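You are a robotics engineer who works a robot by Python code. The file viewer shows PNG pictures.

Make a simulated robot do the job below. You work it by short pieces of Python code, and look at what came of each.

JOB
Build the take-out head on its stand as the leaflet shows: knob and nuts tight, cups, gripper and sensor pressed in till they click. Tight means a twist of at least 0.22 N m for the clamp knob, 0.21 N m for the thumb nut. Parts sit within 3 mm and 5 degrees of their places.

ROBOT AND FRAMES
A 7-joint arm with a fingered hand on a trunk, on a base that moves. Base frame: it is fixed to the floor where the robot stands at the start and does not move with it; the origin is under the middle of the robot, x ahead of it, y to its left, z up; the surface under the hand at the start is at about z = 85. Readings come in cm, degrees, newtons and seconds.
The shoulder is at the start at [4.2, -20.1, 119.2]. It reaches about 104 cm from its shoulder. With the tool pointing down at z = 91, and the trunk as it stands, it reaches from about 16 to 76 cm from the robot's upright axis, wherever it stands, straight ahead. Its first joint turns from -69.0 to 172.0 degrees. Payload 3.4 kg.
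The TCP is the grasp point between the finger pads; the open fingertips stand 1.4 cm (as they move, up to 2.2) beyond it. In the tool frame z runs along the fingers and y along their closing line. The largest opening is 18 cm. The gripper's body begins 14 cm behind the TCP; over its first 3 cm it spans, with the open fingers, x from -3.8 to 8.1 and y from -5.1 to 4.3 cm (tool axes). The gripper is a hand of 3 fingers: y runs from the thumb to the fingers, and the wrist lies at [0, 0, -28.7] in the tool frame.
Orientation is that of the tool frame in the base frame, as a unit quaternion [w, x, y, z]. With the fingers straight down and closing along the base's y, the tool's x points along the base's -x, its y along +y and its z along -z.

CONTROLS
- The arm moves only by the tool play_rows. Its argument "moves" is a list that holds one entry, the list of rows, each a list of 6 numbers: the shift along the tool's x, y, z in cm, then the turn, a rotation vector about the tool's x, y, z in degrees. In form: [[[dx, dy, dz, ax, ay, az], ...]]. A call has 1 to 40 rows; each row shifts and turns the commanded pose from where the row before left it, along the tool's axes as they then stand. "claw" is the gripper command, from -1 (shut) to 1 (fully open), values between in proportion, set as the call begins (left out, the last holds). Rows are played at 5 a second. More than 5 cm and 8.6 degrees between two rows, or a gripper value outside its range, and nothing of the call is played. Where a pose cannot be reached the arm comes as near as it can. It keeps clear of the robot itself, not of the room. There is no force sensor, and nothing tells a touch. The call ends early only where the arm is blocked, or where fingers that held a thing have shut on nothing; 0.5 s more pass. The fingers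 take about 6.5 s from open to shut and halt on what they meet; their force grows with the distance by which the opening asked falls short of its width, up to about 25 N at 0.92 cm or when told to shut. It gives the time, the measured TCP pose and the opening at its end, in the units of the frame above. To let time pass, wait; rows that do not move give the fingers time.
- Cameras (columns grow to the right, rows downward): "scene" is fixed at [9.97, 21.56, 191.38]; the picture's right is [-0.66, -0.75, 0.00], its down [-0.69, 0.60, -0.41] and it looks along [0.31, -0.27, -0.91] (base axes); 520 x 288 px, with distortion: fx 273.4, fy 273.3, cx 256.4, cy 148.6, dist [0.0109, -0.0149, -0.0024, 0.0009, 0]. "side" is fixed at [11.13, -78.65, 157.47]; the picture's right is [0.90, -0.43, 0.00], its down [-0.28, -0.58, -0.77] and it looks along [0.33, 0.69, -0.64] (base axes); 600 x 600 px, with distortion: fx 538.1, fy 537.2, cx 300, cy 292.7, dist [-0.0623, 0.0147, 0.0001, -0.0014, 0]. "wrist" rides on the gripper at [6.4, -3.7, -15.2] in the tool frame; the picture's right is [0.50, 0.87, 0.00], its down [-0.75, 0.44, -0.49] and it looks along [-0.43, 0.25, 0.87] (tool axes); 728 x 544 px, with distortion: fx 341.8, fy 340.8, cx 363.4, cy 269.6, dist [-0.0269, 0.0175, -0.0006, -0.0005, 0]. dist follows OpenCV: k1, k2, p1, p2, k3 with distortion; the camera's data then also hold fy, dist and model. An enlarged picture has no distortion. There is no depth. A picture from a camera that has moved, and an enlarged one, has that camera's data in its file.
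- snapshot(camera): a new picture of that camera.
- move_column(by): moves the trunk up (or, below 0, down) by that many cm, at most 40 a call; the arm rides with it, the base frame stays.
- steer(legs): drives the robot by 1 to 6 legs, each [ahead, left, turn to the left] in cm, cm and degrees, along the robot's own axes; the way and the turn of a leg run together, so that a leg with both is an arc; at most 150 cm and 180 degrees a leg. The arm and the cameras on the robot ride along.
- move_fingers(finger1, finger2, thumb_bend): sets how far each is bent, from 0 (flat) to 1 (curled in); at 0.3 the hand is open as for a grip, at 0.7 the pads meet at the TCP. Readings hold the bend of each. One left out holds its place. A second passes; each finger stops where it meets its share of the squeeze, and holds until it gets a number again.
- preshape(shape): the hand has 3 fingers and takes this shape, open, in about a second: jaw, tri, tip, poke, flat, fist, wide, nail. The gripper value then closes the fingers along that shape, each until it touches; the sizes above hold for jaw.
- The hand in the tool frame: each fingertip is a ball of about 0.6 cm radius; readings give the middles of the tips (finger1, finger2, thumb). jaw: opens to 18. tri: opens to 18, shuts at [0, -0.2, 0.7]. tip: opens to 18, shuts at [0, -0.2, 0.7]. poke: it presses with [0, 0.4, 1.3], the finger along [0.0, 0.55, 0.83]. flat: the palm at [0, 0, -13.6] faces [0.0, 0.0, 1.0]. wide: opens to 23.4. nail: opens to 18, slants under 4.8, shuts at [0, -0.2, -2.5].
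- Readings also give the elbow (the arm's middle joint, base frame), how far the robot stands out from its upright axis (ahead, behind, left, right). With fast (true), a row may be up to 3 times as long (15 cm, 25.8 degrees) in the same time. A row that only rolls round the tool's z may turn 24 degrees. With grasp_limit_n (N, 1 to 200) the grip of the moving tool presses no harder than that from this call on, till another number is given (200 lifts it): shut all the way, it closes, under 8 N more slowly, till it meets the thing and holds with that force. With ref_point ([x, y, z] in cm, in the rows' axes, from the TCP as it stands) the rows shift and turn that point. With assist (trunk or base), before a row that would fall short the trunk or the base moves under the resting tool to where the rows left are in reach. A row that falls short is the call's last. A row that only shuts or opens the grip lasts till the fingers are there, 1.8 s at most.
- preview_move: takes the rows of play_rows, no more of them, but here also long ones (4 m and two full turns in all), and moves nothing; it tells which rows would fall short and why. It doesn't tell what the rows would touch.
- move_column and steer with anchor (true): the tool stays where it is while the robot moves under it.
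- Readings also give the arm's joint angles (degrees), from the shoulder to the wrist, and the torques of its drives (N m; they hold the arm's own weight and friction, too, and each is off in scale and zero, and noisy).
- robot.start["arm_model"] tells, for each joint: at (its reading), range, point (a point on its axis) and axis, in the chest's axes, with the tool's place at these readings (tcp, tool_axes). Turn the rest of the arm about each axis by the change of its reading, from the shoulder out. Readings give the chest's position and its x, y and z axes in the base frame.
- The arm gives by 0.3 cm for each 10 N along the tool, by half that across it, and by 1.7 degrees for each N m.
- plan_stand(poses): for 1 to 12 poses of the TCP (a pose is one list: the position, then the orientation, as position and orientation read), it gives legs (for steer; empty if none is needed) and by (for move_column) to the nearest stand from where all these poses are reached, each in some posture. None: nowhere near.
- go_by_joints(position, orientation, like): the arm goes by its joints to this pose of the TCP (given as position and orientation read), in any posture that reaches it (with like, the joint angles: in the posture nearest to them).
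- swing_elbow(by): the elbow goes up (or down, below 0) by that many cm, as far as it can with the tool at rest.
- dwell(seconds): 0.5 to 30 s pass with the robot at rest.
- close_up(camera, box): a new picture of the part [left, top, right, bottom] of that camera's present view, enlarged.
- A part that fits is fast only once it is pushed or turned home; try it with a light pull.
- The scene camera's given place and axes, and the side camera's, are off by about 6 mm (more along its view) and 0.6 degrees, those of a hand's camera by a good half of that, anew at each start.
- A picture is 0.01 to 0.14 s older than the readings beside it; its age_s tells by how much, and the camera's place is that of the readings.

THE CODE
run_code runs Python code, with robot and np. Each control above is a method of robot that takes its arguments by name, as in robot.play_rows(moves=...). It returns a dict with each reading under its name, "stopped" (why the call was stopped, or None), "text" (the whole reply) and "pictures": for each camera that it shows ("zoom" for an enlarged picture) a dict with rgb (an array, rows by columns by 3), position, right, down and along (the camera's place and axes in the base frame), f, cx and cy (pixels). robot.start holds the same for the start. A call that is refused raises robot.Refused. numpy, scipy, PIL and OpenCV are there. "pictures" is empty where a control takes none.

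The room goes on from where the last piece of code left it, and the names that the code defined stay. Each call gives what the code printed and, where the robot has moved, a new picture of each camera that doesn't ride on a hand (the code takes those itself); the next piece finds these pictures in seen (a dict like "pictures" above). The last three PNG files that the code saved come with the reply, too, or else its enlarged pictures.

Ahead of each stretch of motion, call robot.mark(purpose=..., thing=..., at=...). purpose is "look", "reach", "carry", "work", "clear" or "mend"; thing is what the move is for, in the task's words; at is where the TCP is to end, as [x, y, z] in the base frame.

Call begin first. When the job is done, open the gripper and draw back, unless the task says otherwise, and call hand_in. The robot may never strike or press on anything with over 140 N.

Request:
begin()

```text
The code runs in /workdir/runs/start0.
time: 0.0
position: [45.72, -20.14, 112.14]
orientation: [-0.001, 0.0, 1.0, 0.001]
width: 17.97
shape: jaw
bend: [0.3, 0.3, 0.3]
fingertips: [[8.27, 4.8, 0.7], [-8.26, 4.78, 0.71], [0.0, -9.61, 0.65]]
joint angles: [-16.3, 143.6, 27.0, 105.3, -42.8, 75.2, 121.9]
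joint torques: [15.12, 7.21, 5.96, -4.45, 0.93, -0.06, 0.16]
elbow: [18.19, -42.01, 148.0]
trunk travel left (down, up): [-29.9, 24.3]
robot x, y, heading: [-0.19, -0.11, 0.1]
stands out: [54.9, 25.5, 23.7, 50.9]
chest position: [2.59, -0.44, 119.25]
chest axes: [[0.9971, 0.0003, -0.0755], [0.0, 1.0, 0.0042], [0.0755, -0.0042, 0.9971]]
at 0 s; pictures: scene, side
```

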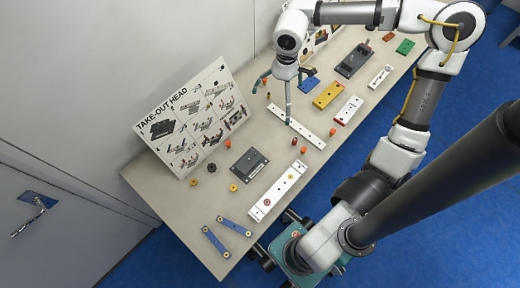

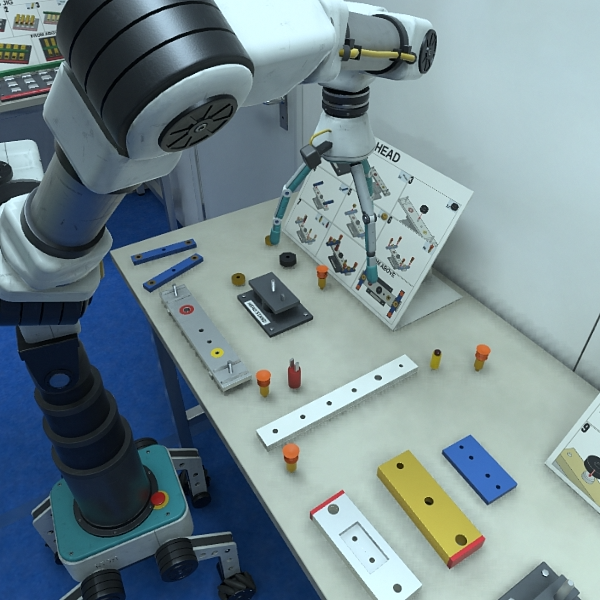

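```python
from PIL import Image
import cv2, json
print(robot.start.keys())
print(robot.start['arm_model'])
def save(p,name,scale=1):
    im=Image.fromarray(p['rgb'] if isinstance(p,dict) else p)
    if scale!=1: im=im.resize((int(im.width*scale),int(im.height*scale)),Image.LANCZOS)
    im.save(name)
r=robot.close_up(camera='scene',box=[130,50,260,185])
print(r['text']); print({k:(v if k!='rgb' else v.shape) for k,v in r['pictures']['zoom'].items()})
save(r['pictures']['zoom'],'a.png')
r=robot.close_up(camera='side',box=[280,130,480,330])
save(r['pictures']['zoom'],'b.png')
r=robot.snapshot(camera='wrist')
save(r['pictures']['wrist'],'c.png')
```

```text
dict_keys(['stopped', 'text', 'time', 'position', 'orientation', 'width', 'shape', 'bend', 'fingertips', 'joint angles', 'joint torques', 'elbow', 'trunk travel left (down, up)', 'robot x, y, heading', 'stands out', 'chest position', 'chest axes', 'pictures', 'arm_model'])
{'at': [-16.29, 143.57, 27.05, 105.32, -42.83, 75.21, 121.88], 'range': [[-66.0, 170.0], [-23.0, 147.0], [-147.0, 147.0], [2.0, 144.0], [-164.0, 164.0], [-115.0, 115.0], [-172.0, 172.0]], 'point': [[1.68, -12.1, 0.09], [1.68, -19.59, 0.13], [4.26, -26.41, 9.08], [13.27, -41.15, 29.99], [24.28, -36.89, 30.19], [41.04, -18.96, 25.16], [41.47, -19.01, 19.68]], 'axis': [[-0.0003, -1.0, 0.0042], [-0.9606, 0.0015, 0.278], [0.2235, -0.5907, 0.7753], [-0.2895, 0.7193, 0.6315], [0.8386, 0.5087, -0.195], [-0.5261, 0.8491, -0.0471], [0.0771, -0.0075, -0.997]], 'slides': [False, False, False, False, False, False, False], 'tcp': [43.26, -19.18, -3.47], 'tool_axes': [[-0.997, 0.0001, -0.0772], [0.0006, 1.0, -0.0075], [0.0771, -0.0075, -0.997]]}
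2.14 times; it has an f, cx and cy of its own
{'position': array([  9.97,  21.56, 191.38]), 'right': array([-0.6569, -0.754 ,  0.    ]), 'down': array([-0.6868,  0.5984, -0.4125]), 'along': array([ 0.311, -0.271, -0.911]), 'f': 585.6, 'cx': 391.5, 'cy': 210.4, 'age_s': 0.051, 'rgb': (289, 520, 3)}
at 0 s; pictures: a.png, b.png, c.png
```

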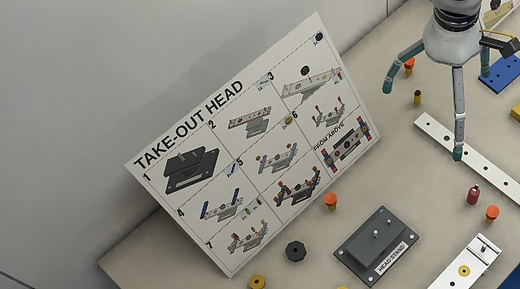

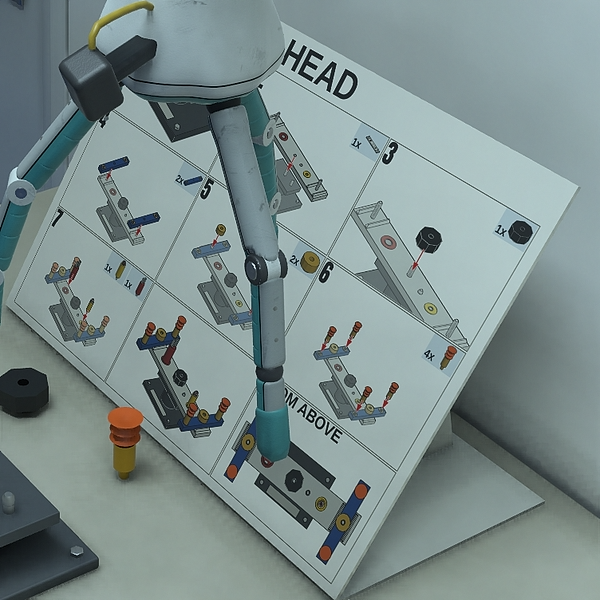

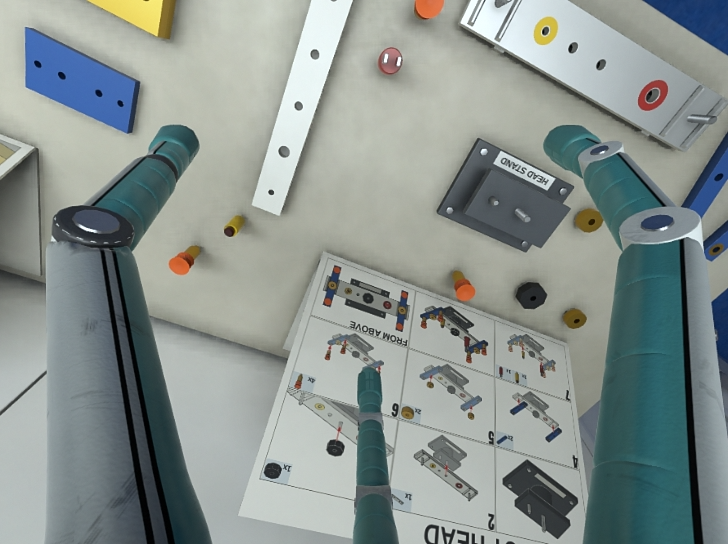

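```python
def cu(cam,box,name=None,rot=False,scale=1):
    r=robot.close_up(camera=cam,box=[int(b) for b in box]); p=r['pictures']['zoom']
    if name:
        a=p['rgb']
        if rot: a=a[::-1,::-1].copy()
        save(a,name,scale)
    return p
p=cu('wrist',[480,440,600,544],'a.png',True,1.3)
p=cu('wrist',[385,415,505,520],'b.png',True,1.3)
p=cu('wrist',[255,375,395,500],'c.png',True,1.3)
```

```text
at 0 s; pictures: a.png, b.png, c.png
```

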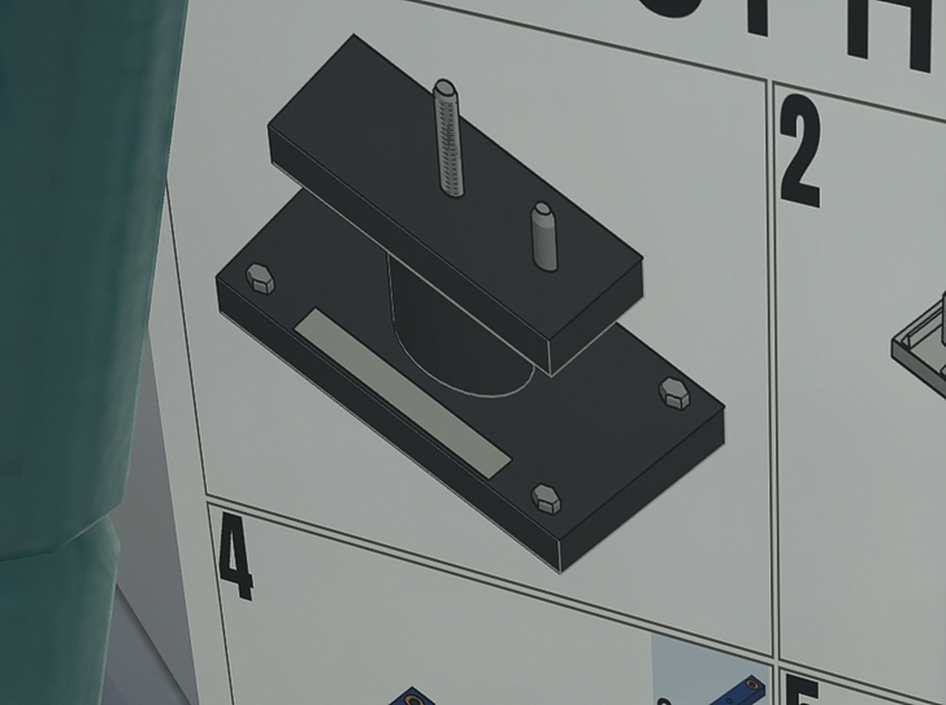

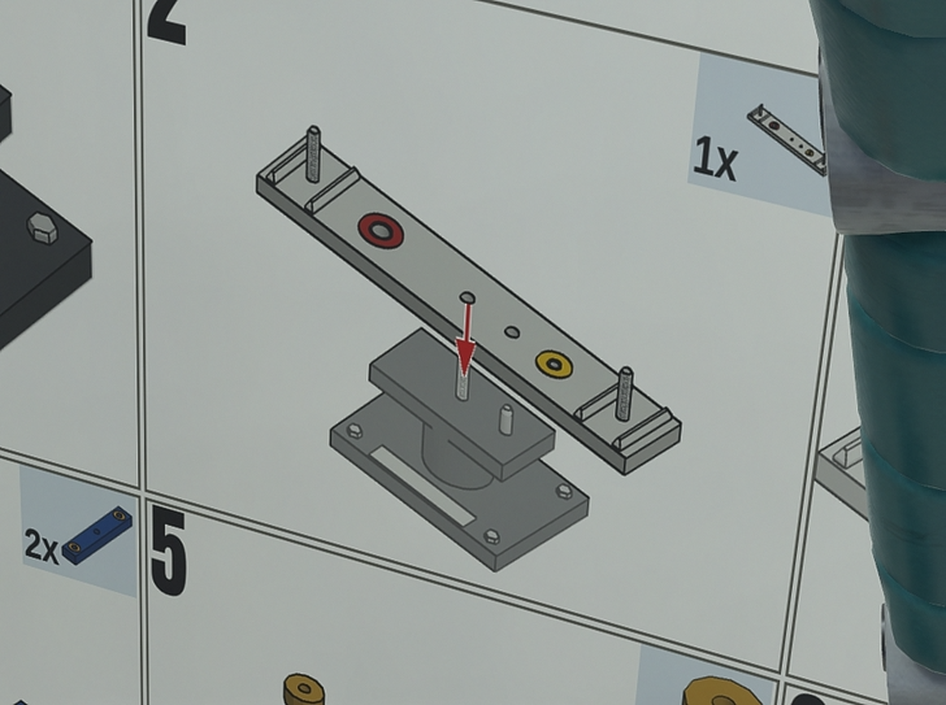

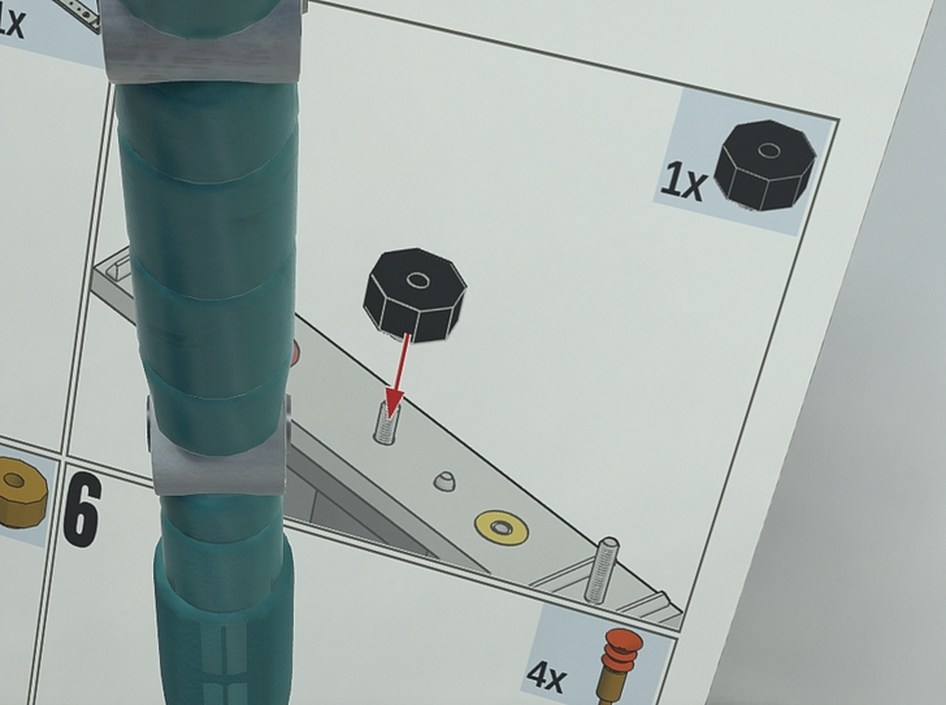

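```python
p=cu('wrist',[485,380,585,460],'a.png',True,1.3)
p=cu('wrist',[395,350,505,435],'b.png',True,1.3)
p=cu('wrist',[285,315,405,410],'c.png',True,1.3)
```

```text
at 0 s; pictures: a.png, b.png, c.png
```

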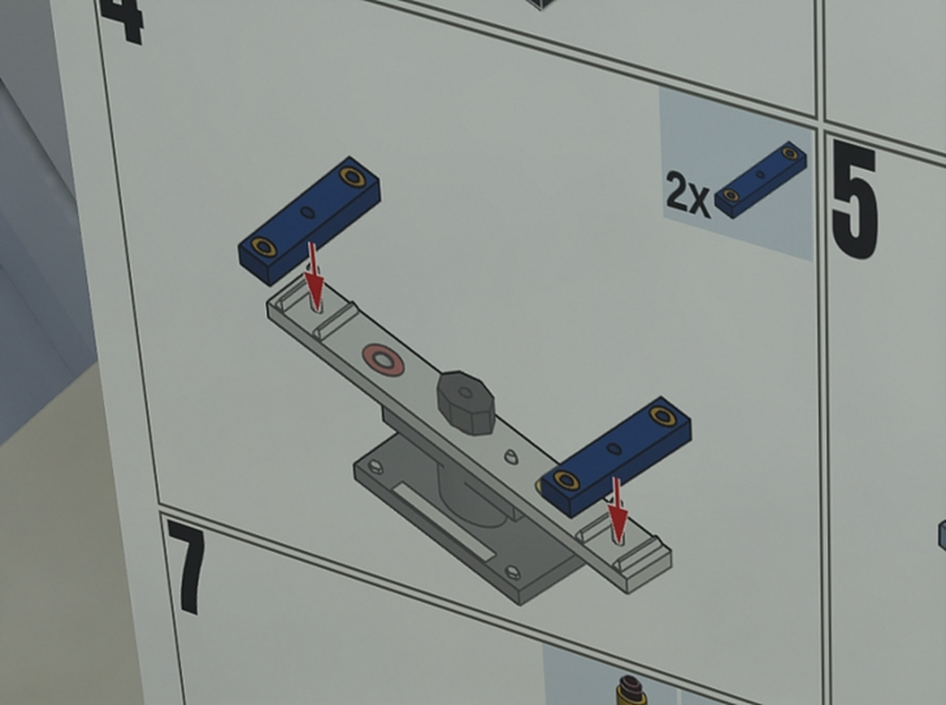

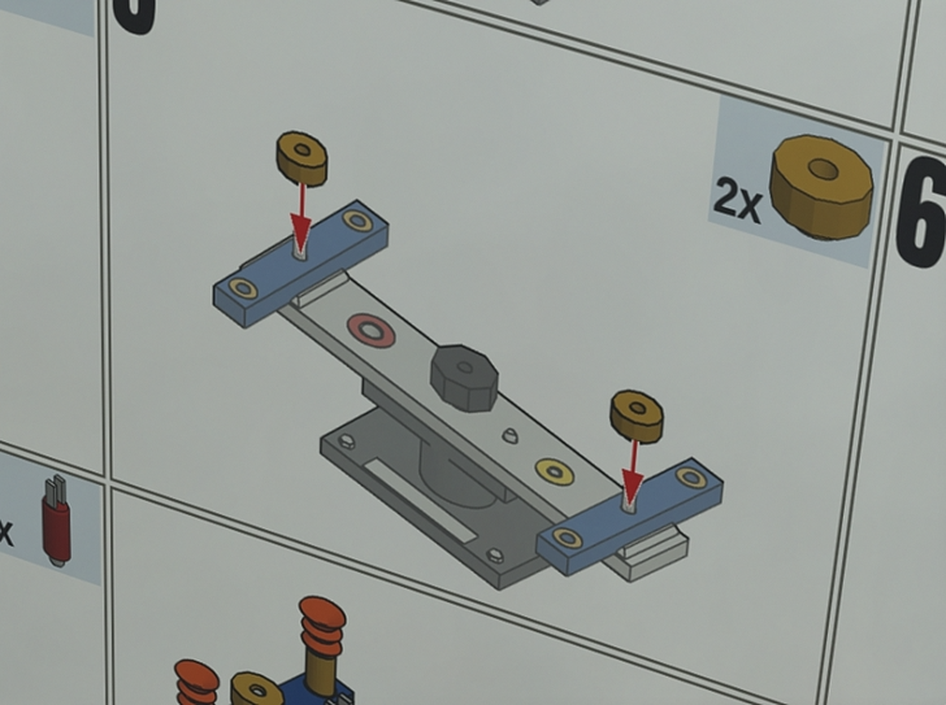

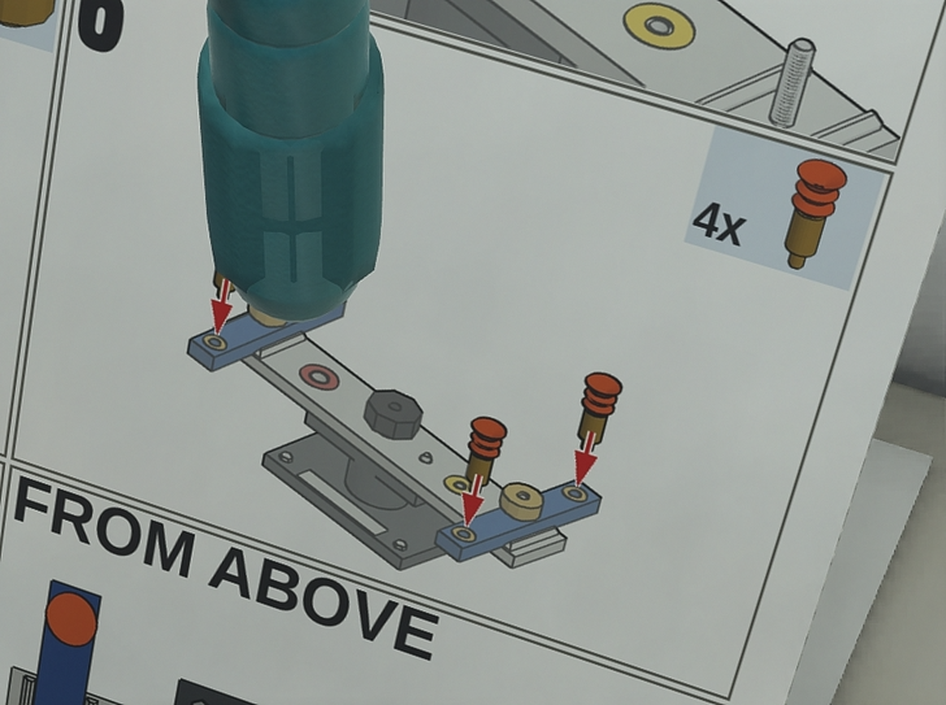

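```python
p=cu('wrist',[488,320,578,390],'a.png',True,1.3)
p=cu('wrist',[405,295,501,367],'b.png',True,1.3)
p=cu('wrist',[315,255,420,340],'c.png',True,1.3)
```

```text
at 0 s; pictures: a.png, b.png, c.png
```

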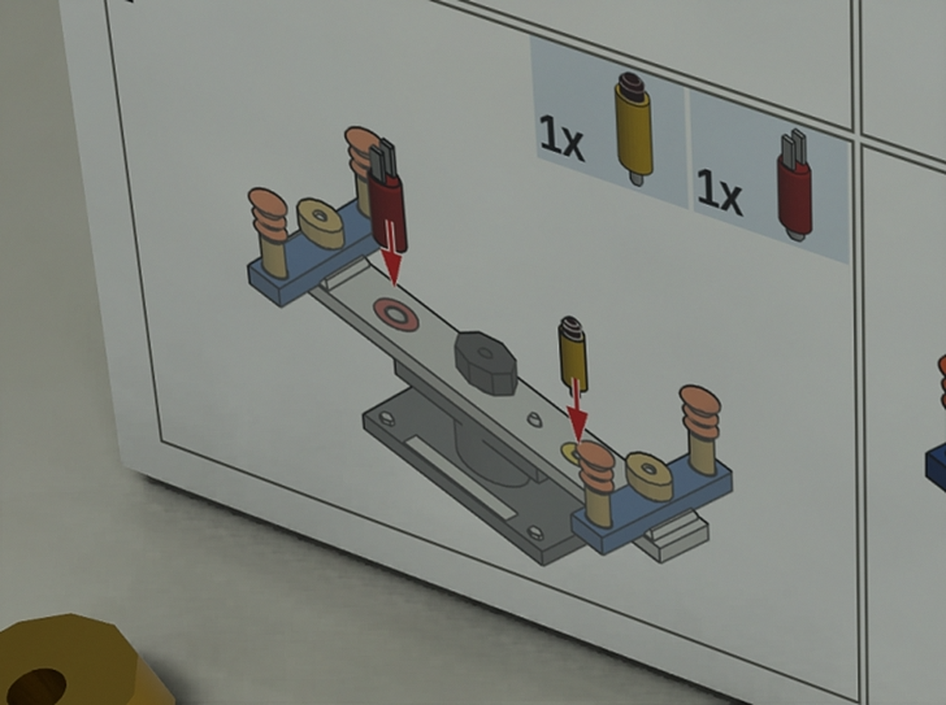

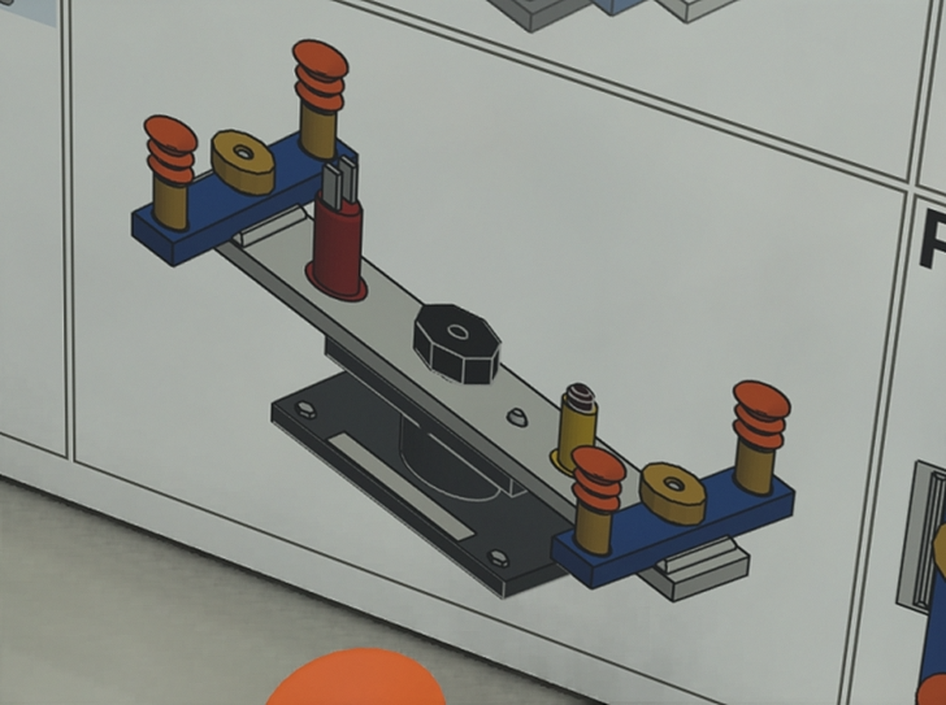

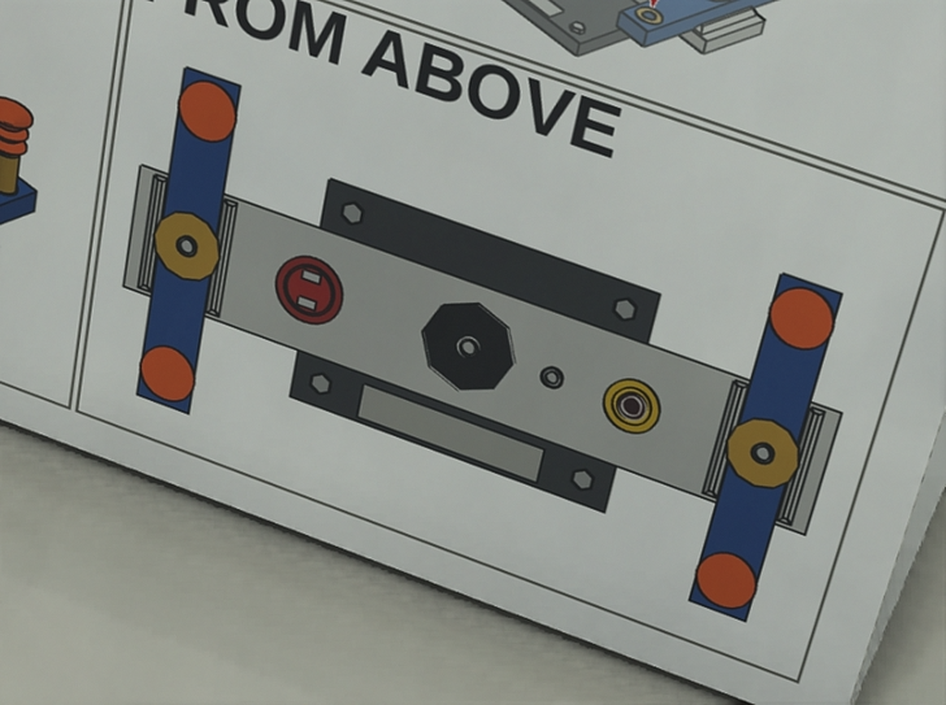

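```python
p=cu('side',[120,225,260,365],'a.png',False,1.5)
p=cu('side',[220,240,340,360],'b.png',False,1.5)
p=cu('side',[190,310,320,440],'c.png',False,1.5)
```

```text
at 0 s; pictures: a.png, b.png, c.png
```

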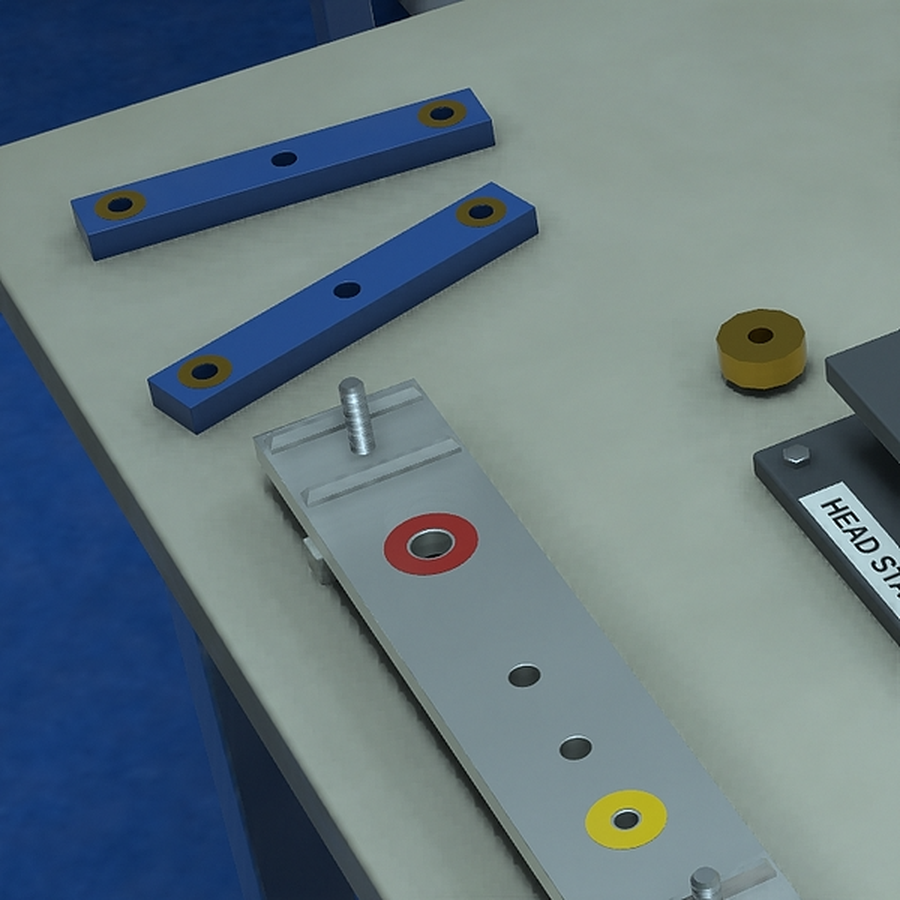

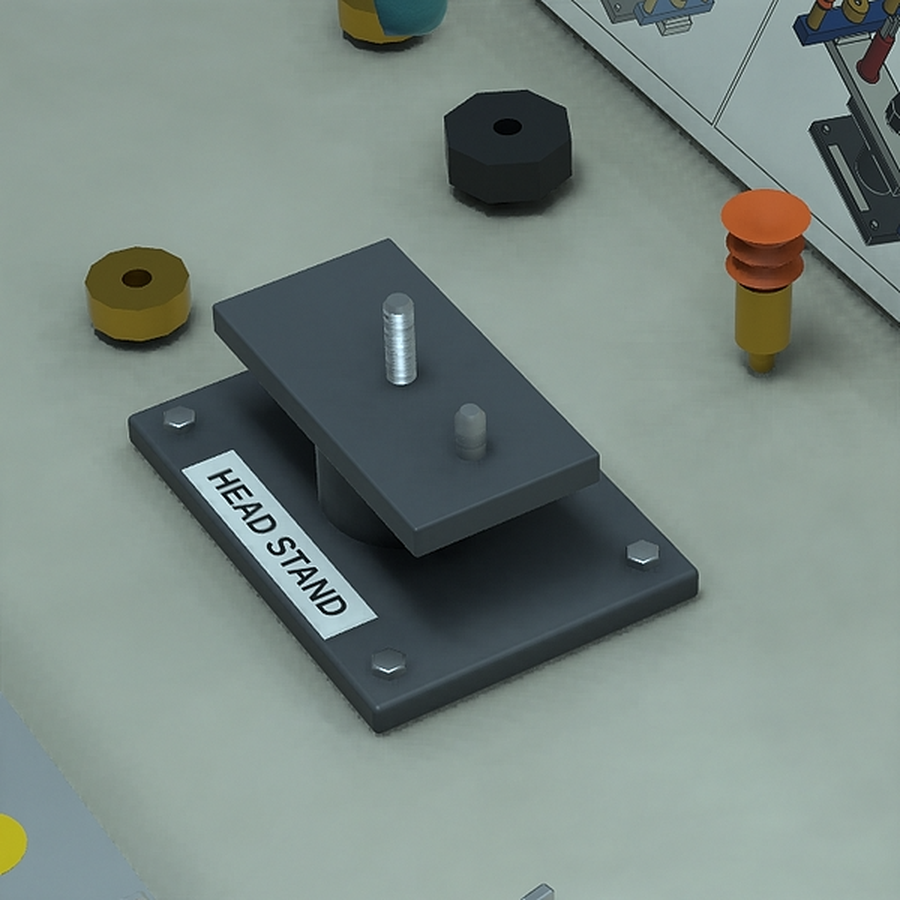

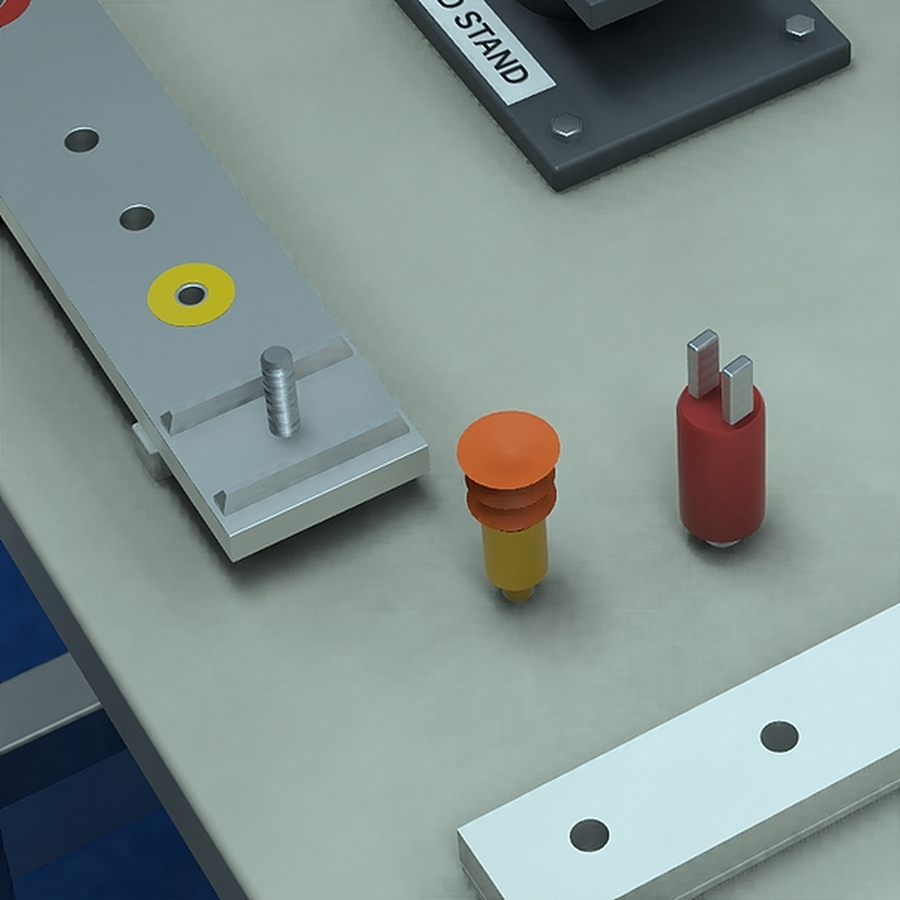

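```python
p=cu('scene',[180,125,300,200],'a.png',False,2)
p=cu('scene',[190,190,310,265],'b.png',False,2)
p=cu('scene',[240,70,380,170],'c.png',False,2)
```

```text
at 0 s; pictures: a.png, b.png, c.png
```

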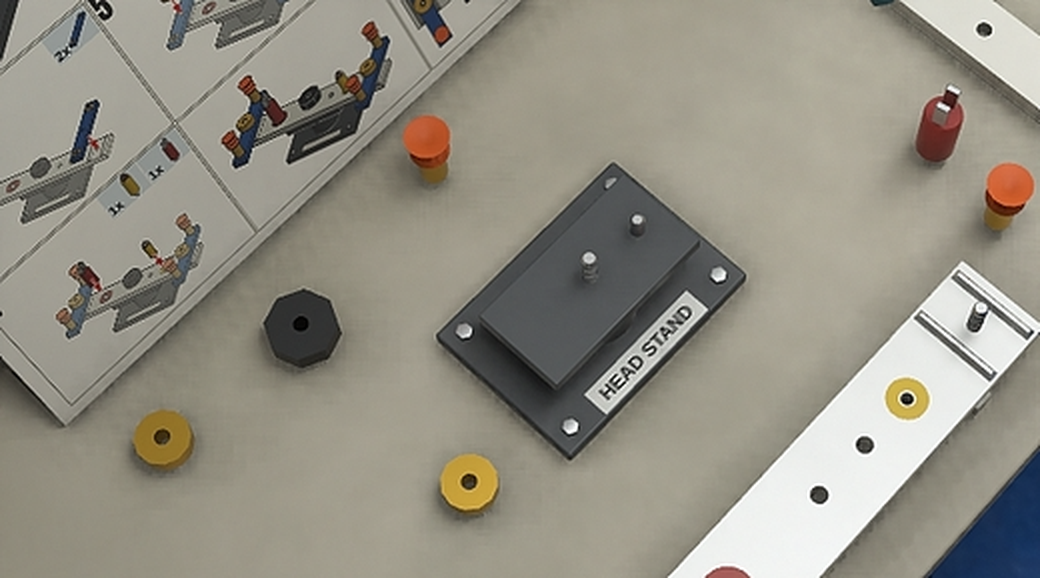

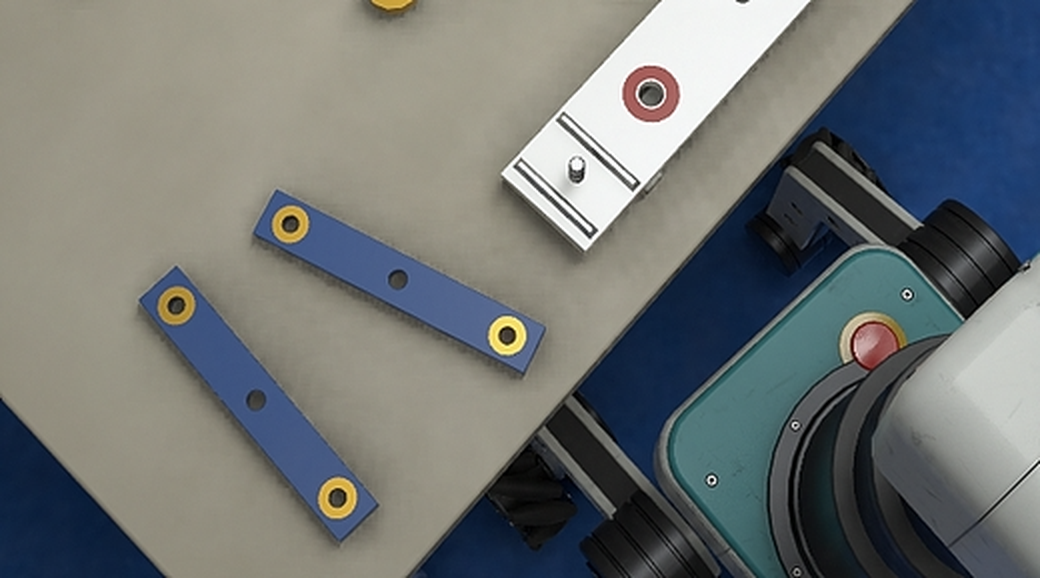

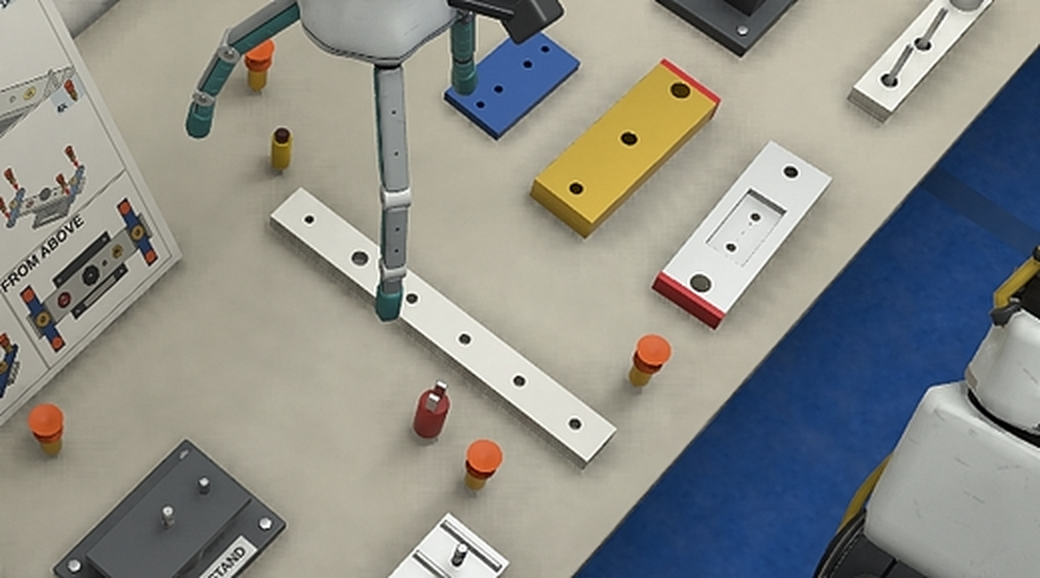

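```python
import time
t=time.time()
p=cu('wrist',[430,130,610,265],'a.png',False,1.5)
print(time.time()-t, {k:(v if k!='rgb' else v.shape) for k,v in p.items()})
p=cu('wrist',[450,0,728,170],'b.png',False,1.5)
p=cu('wrist',[150,180,290,290],'c.png',False,1.5)
r=robot.snapshot(camera='wrist'); print(r['text']); print({k:(v if k!='rgb' else v.shape) for k,v in r['pictures']['wrist'].items()}); print(r.keys())
for c in ['scene','side']:
    print({k:(v if k!='rgb' else v.shape) for k,v in robot.start['pictures'][c].items()})
import os; print(os.listdir('.'))
```

```text
1.052640438079834 {'position': array([ 39.27, -23.94, 127.32]), 'right': array([-0.4995,  0.8663,  0.0024]), 'down': array([0.7547, 0.4339, 0.4921]), 'along': array([ 0.4252,  0.2476, -0.8705]), 'f': 1356.2, 'cx': -263.0, 'cy': 560.7, 'age_s': 0.018, 'rgb': (543, 728, 3)}
taken
{'position': array([ 39.27, -23.94, 127.32]), 'right': array([-0.4995,  0.8663,  0.0024]), 'down': array([0.7547, 0.4339, 0.4921]), 'along': array([ 0.4252,  0.2476, -0.8705]), 'f': 341.8, 'cx': 363.4, 'cy': 269.6, 'fy': 340.8, 'dist': array([-0.0269,  0.0175, -0.0006, -0.0005,  0.    ]), 'model': 'radial', 'age_s': 0.018, 'rgb': (544, 728, 3)}
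dict_keys(['stopped', 'text', 'taken', 'pictures'])
{'position': array([  9.97,  21.56, 191.38]), 'right': array([-0.6569, -0.754 ,  0.    ]), 'down': array([-0.6868,  0.5984, -0.4125]), 'along': array([ 0.311, -0.271, -0.911]), 'f': 273.4, 'cx': 256.4, 'cy': 148.6, 'fy': 273.3, 'dist': array([ 0.0109, -0.0149, -0.0024,  0.0009,  0.    ]), 'model': 'radial', 'age_s': 0.051, 'rgb': (288, 520, 3)}
{'position': array([ 11.13, -78.65, 157.47]), 'right': array([ 0.9011, -0.4337,  0.    ]), 'down': array([-0.2786, -0.5789, -0.7663]), 'along': array([ 0.3324,  0.6905, -0.6425]), 'f': 538.1, 'cx': 300.0, 'cy': 292.7, 'fy': 537.2, 'dist': array([-0.0623,  0.0147,  0.0001, -0.0014,  0.    ]), 'model': 'radial', 'age_s': 0.033, 'rgb': (600, 600, 3)}
['now.json', '.link', '.new', 'a.png', '.mark', 'c.png', '.shown', 'printed.txt', 'pics', 'b.png']
at 0 s; pictures: a.png, b.png, c.png
```

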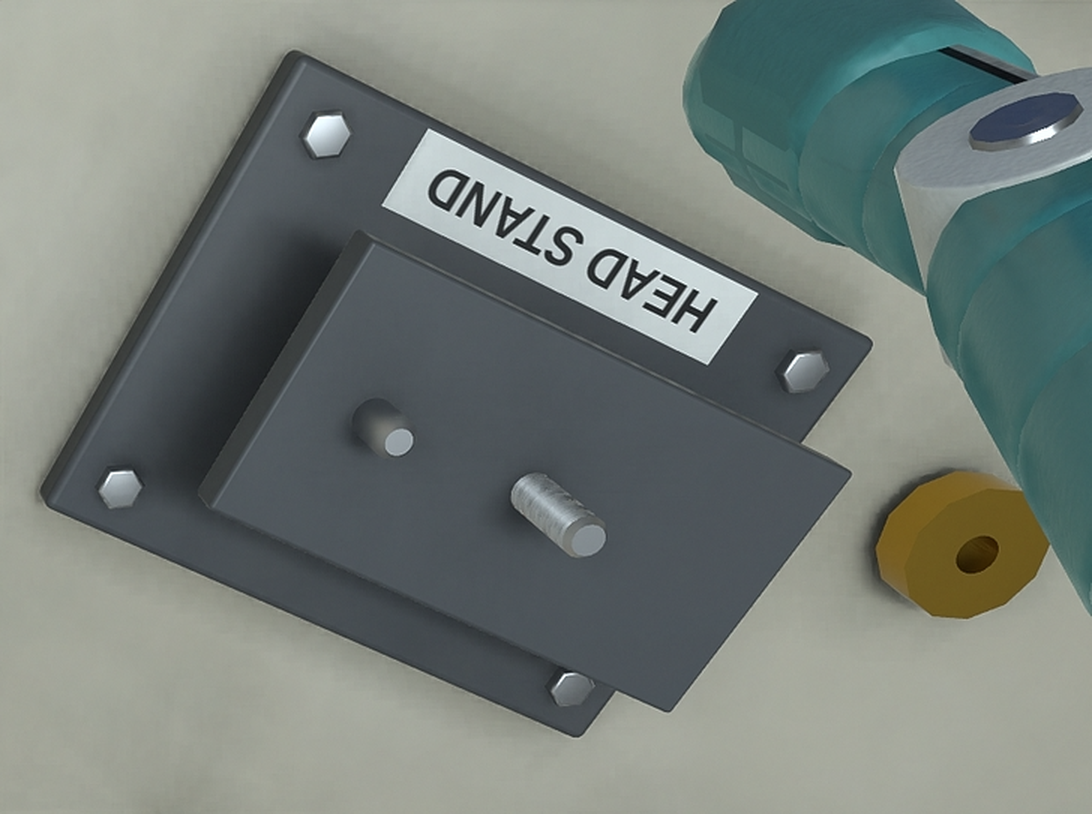

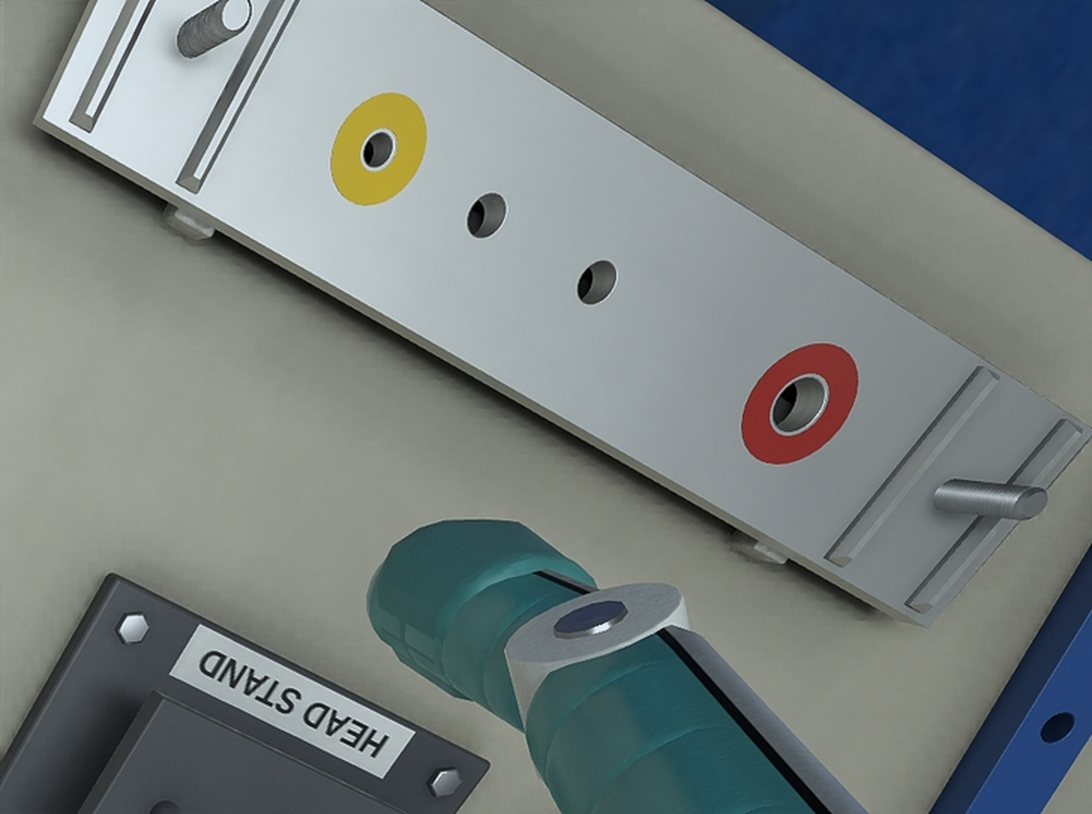

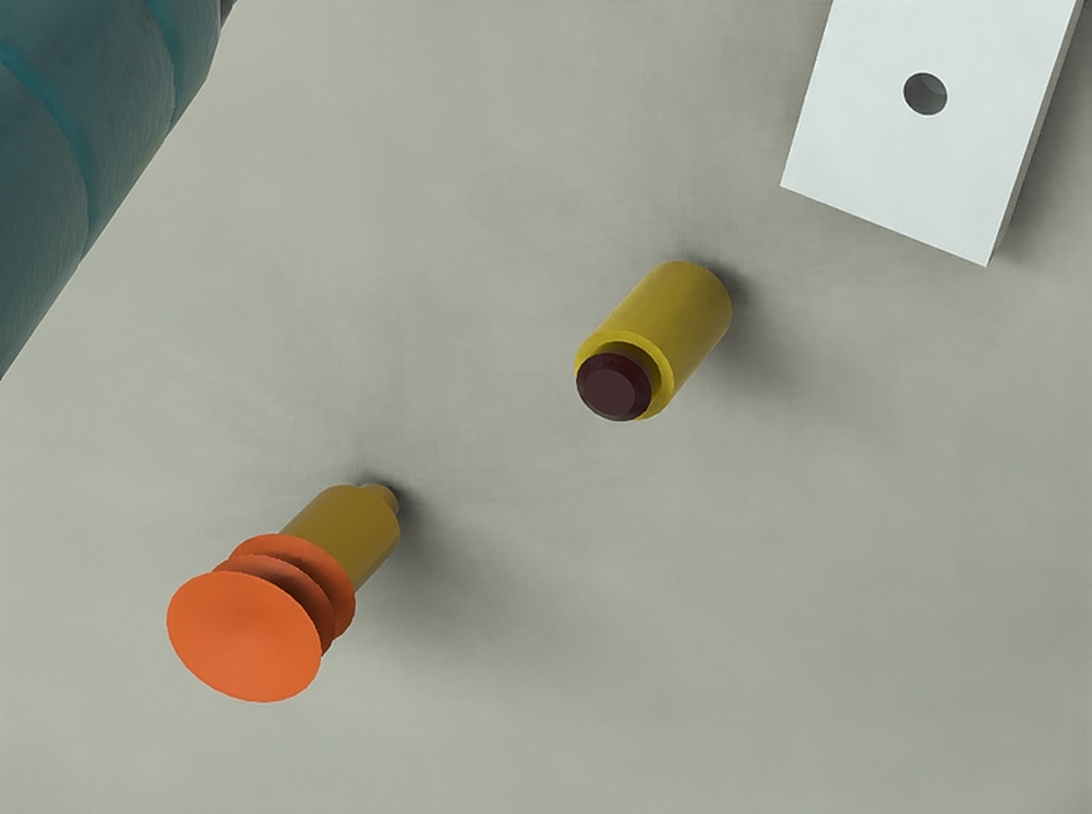

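```python
from scipy.spatial.transform import Rotation as Rot
from scipy.optimize import least_squares
import pickle
def Rc(p):
    R=np.array([p['right'],p['down'],p['along']],float).T
    u,s,vt=np.linalg.svd(R); return u@vt
SZ={'scene':(520,288),'side':(600,600),'wrist':(728,544)}
INTR={'scene':(273.4,273.3,256.4,148.6,[0.0109,-0.0149,-0.0024,0.0009,0]),'side':(538.1,537.2,300,292.7,[-0.0623,0.0147,0.0001,-0.0014,0]),'wrist':(341.8,340.8,363.4,269.6,[-0.0269,0.0175,-0.0006,-0.0005,0])}
def mosaic(cam,box,z=6):
    W,H=SZ[cam]; w,h=W/z,H/z
    nx=max(1,int(np.ceil((box[2]-box[0]-w)/(w*0.9)))+1); ny=max(1,int(np.ceil((box[3]-box[1]-h)/(h*0.9)))+1)
    tiles=[]
    for x in np.linspace(box[0],box[2]-w,nx):
        for y in np.linspace(box[1],box[3]-h,ny):
            tiles.append(cu(cam,[round(x),round(y),min(W,round(x)+np.ceil(w)),min(H,round(y)+np.ceil(h))]))
    F=INTR[cam][0]*z
    x0=min(-t['cx']/t['f'] for t in tiles); x1=max((t['rgb'].shape[1]-t['cx'])/t['f'] for t in tiles)
    y0=min(-t['cy']/t['f'] for t in tiles); y1=max((t['rgb'].shape[0]-t['cy'])/t['f'] for t in tiles)
    cx,cy=-x0*F,-y0*F; Wm,Hm=int((x1-x0)*F),int((y1-y0)*F)
    acc=np.zeros((Hm,Wm,3),np.float32); ws=np.zeros((Hm,Wm),np.float32)
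    for t in tiles:
        s=F/t['f']; M=np.array([[s,0,cx-s*t['cx']],[0,s,cy-s*t['cy']]])
        hh,ww=t['rgb'].shape[:2]
        wt=np.minimum.outer(np.minimum(np.arange(hh),np.arange(hh)[::-1]),np.minimum(np.arange(ww),np.arange(ww)[::-1])).astype(np.float32)
        a=cv2.warpAffine(t['rgb'],M,(Wm,Hm),flags=cv2.INTER_CUBIC); b=cv2.warpAffine(wt,M,(Wm,Hm))
        acc+=a*b[...,None]; ws+=b
    m=dict(tiles[0]); m.update(rgb=(acc/np.maximum(ws,1e-3)[...,None]).clip(0,255).astype(np.uint8),f=F,cx=cx,cy=cy,cam=cam)
    return m
t=time.time()
M0={}
M0['scene']=mosaic('scene',[175,60,380,275])
M0['side']=mosaic('side',[120,220,530,600])
print(time.time()-t)
save(M0['scene'],'a.png'); save(M0['side'],'b.png',0.6)
```

```text
19.52548050880432
at 0 s; pictures: a.png, b.png
```

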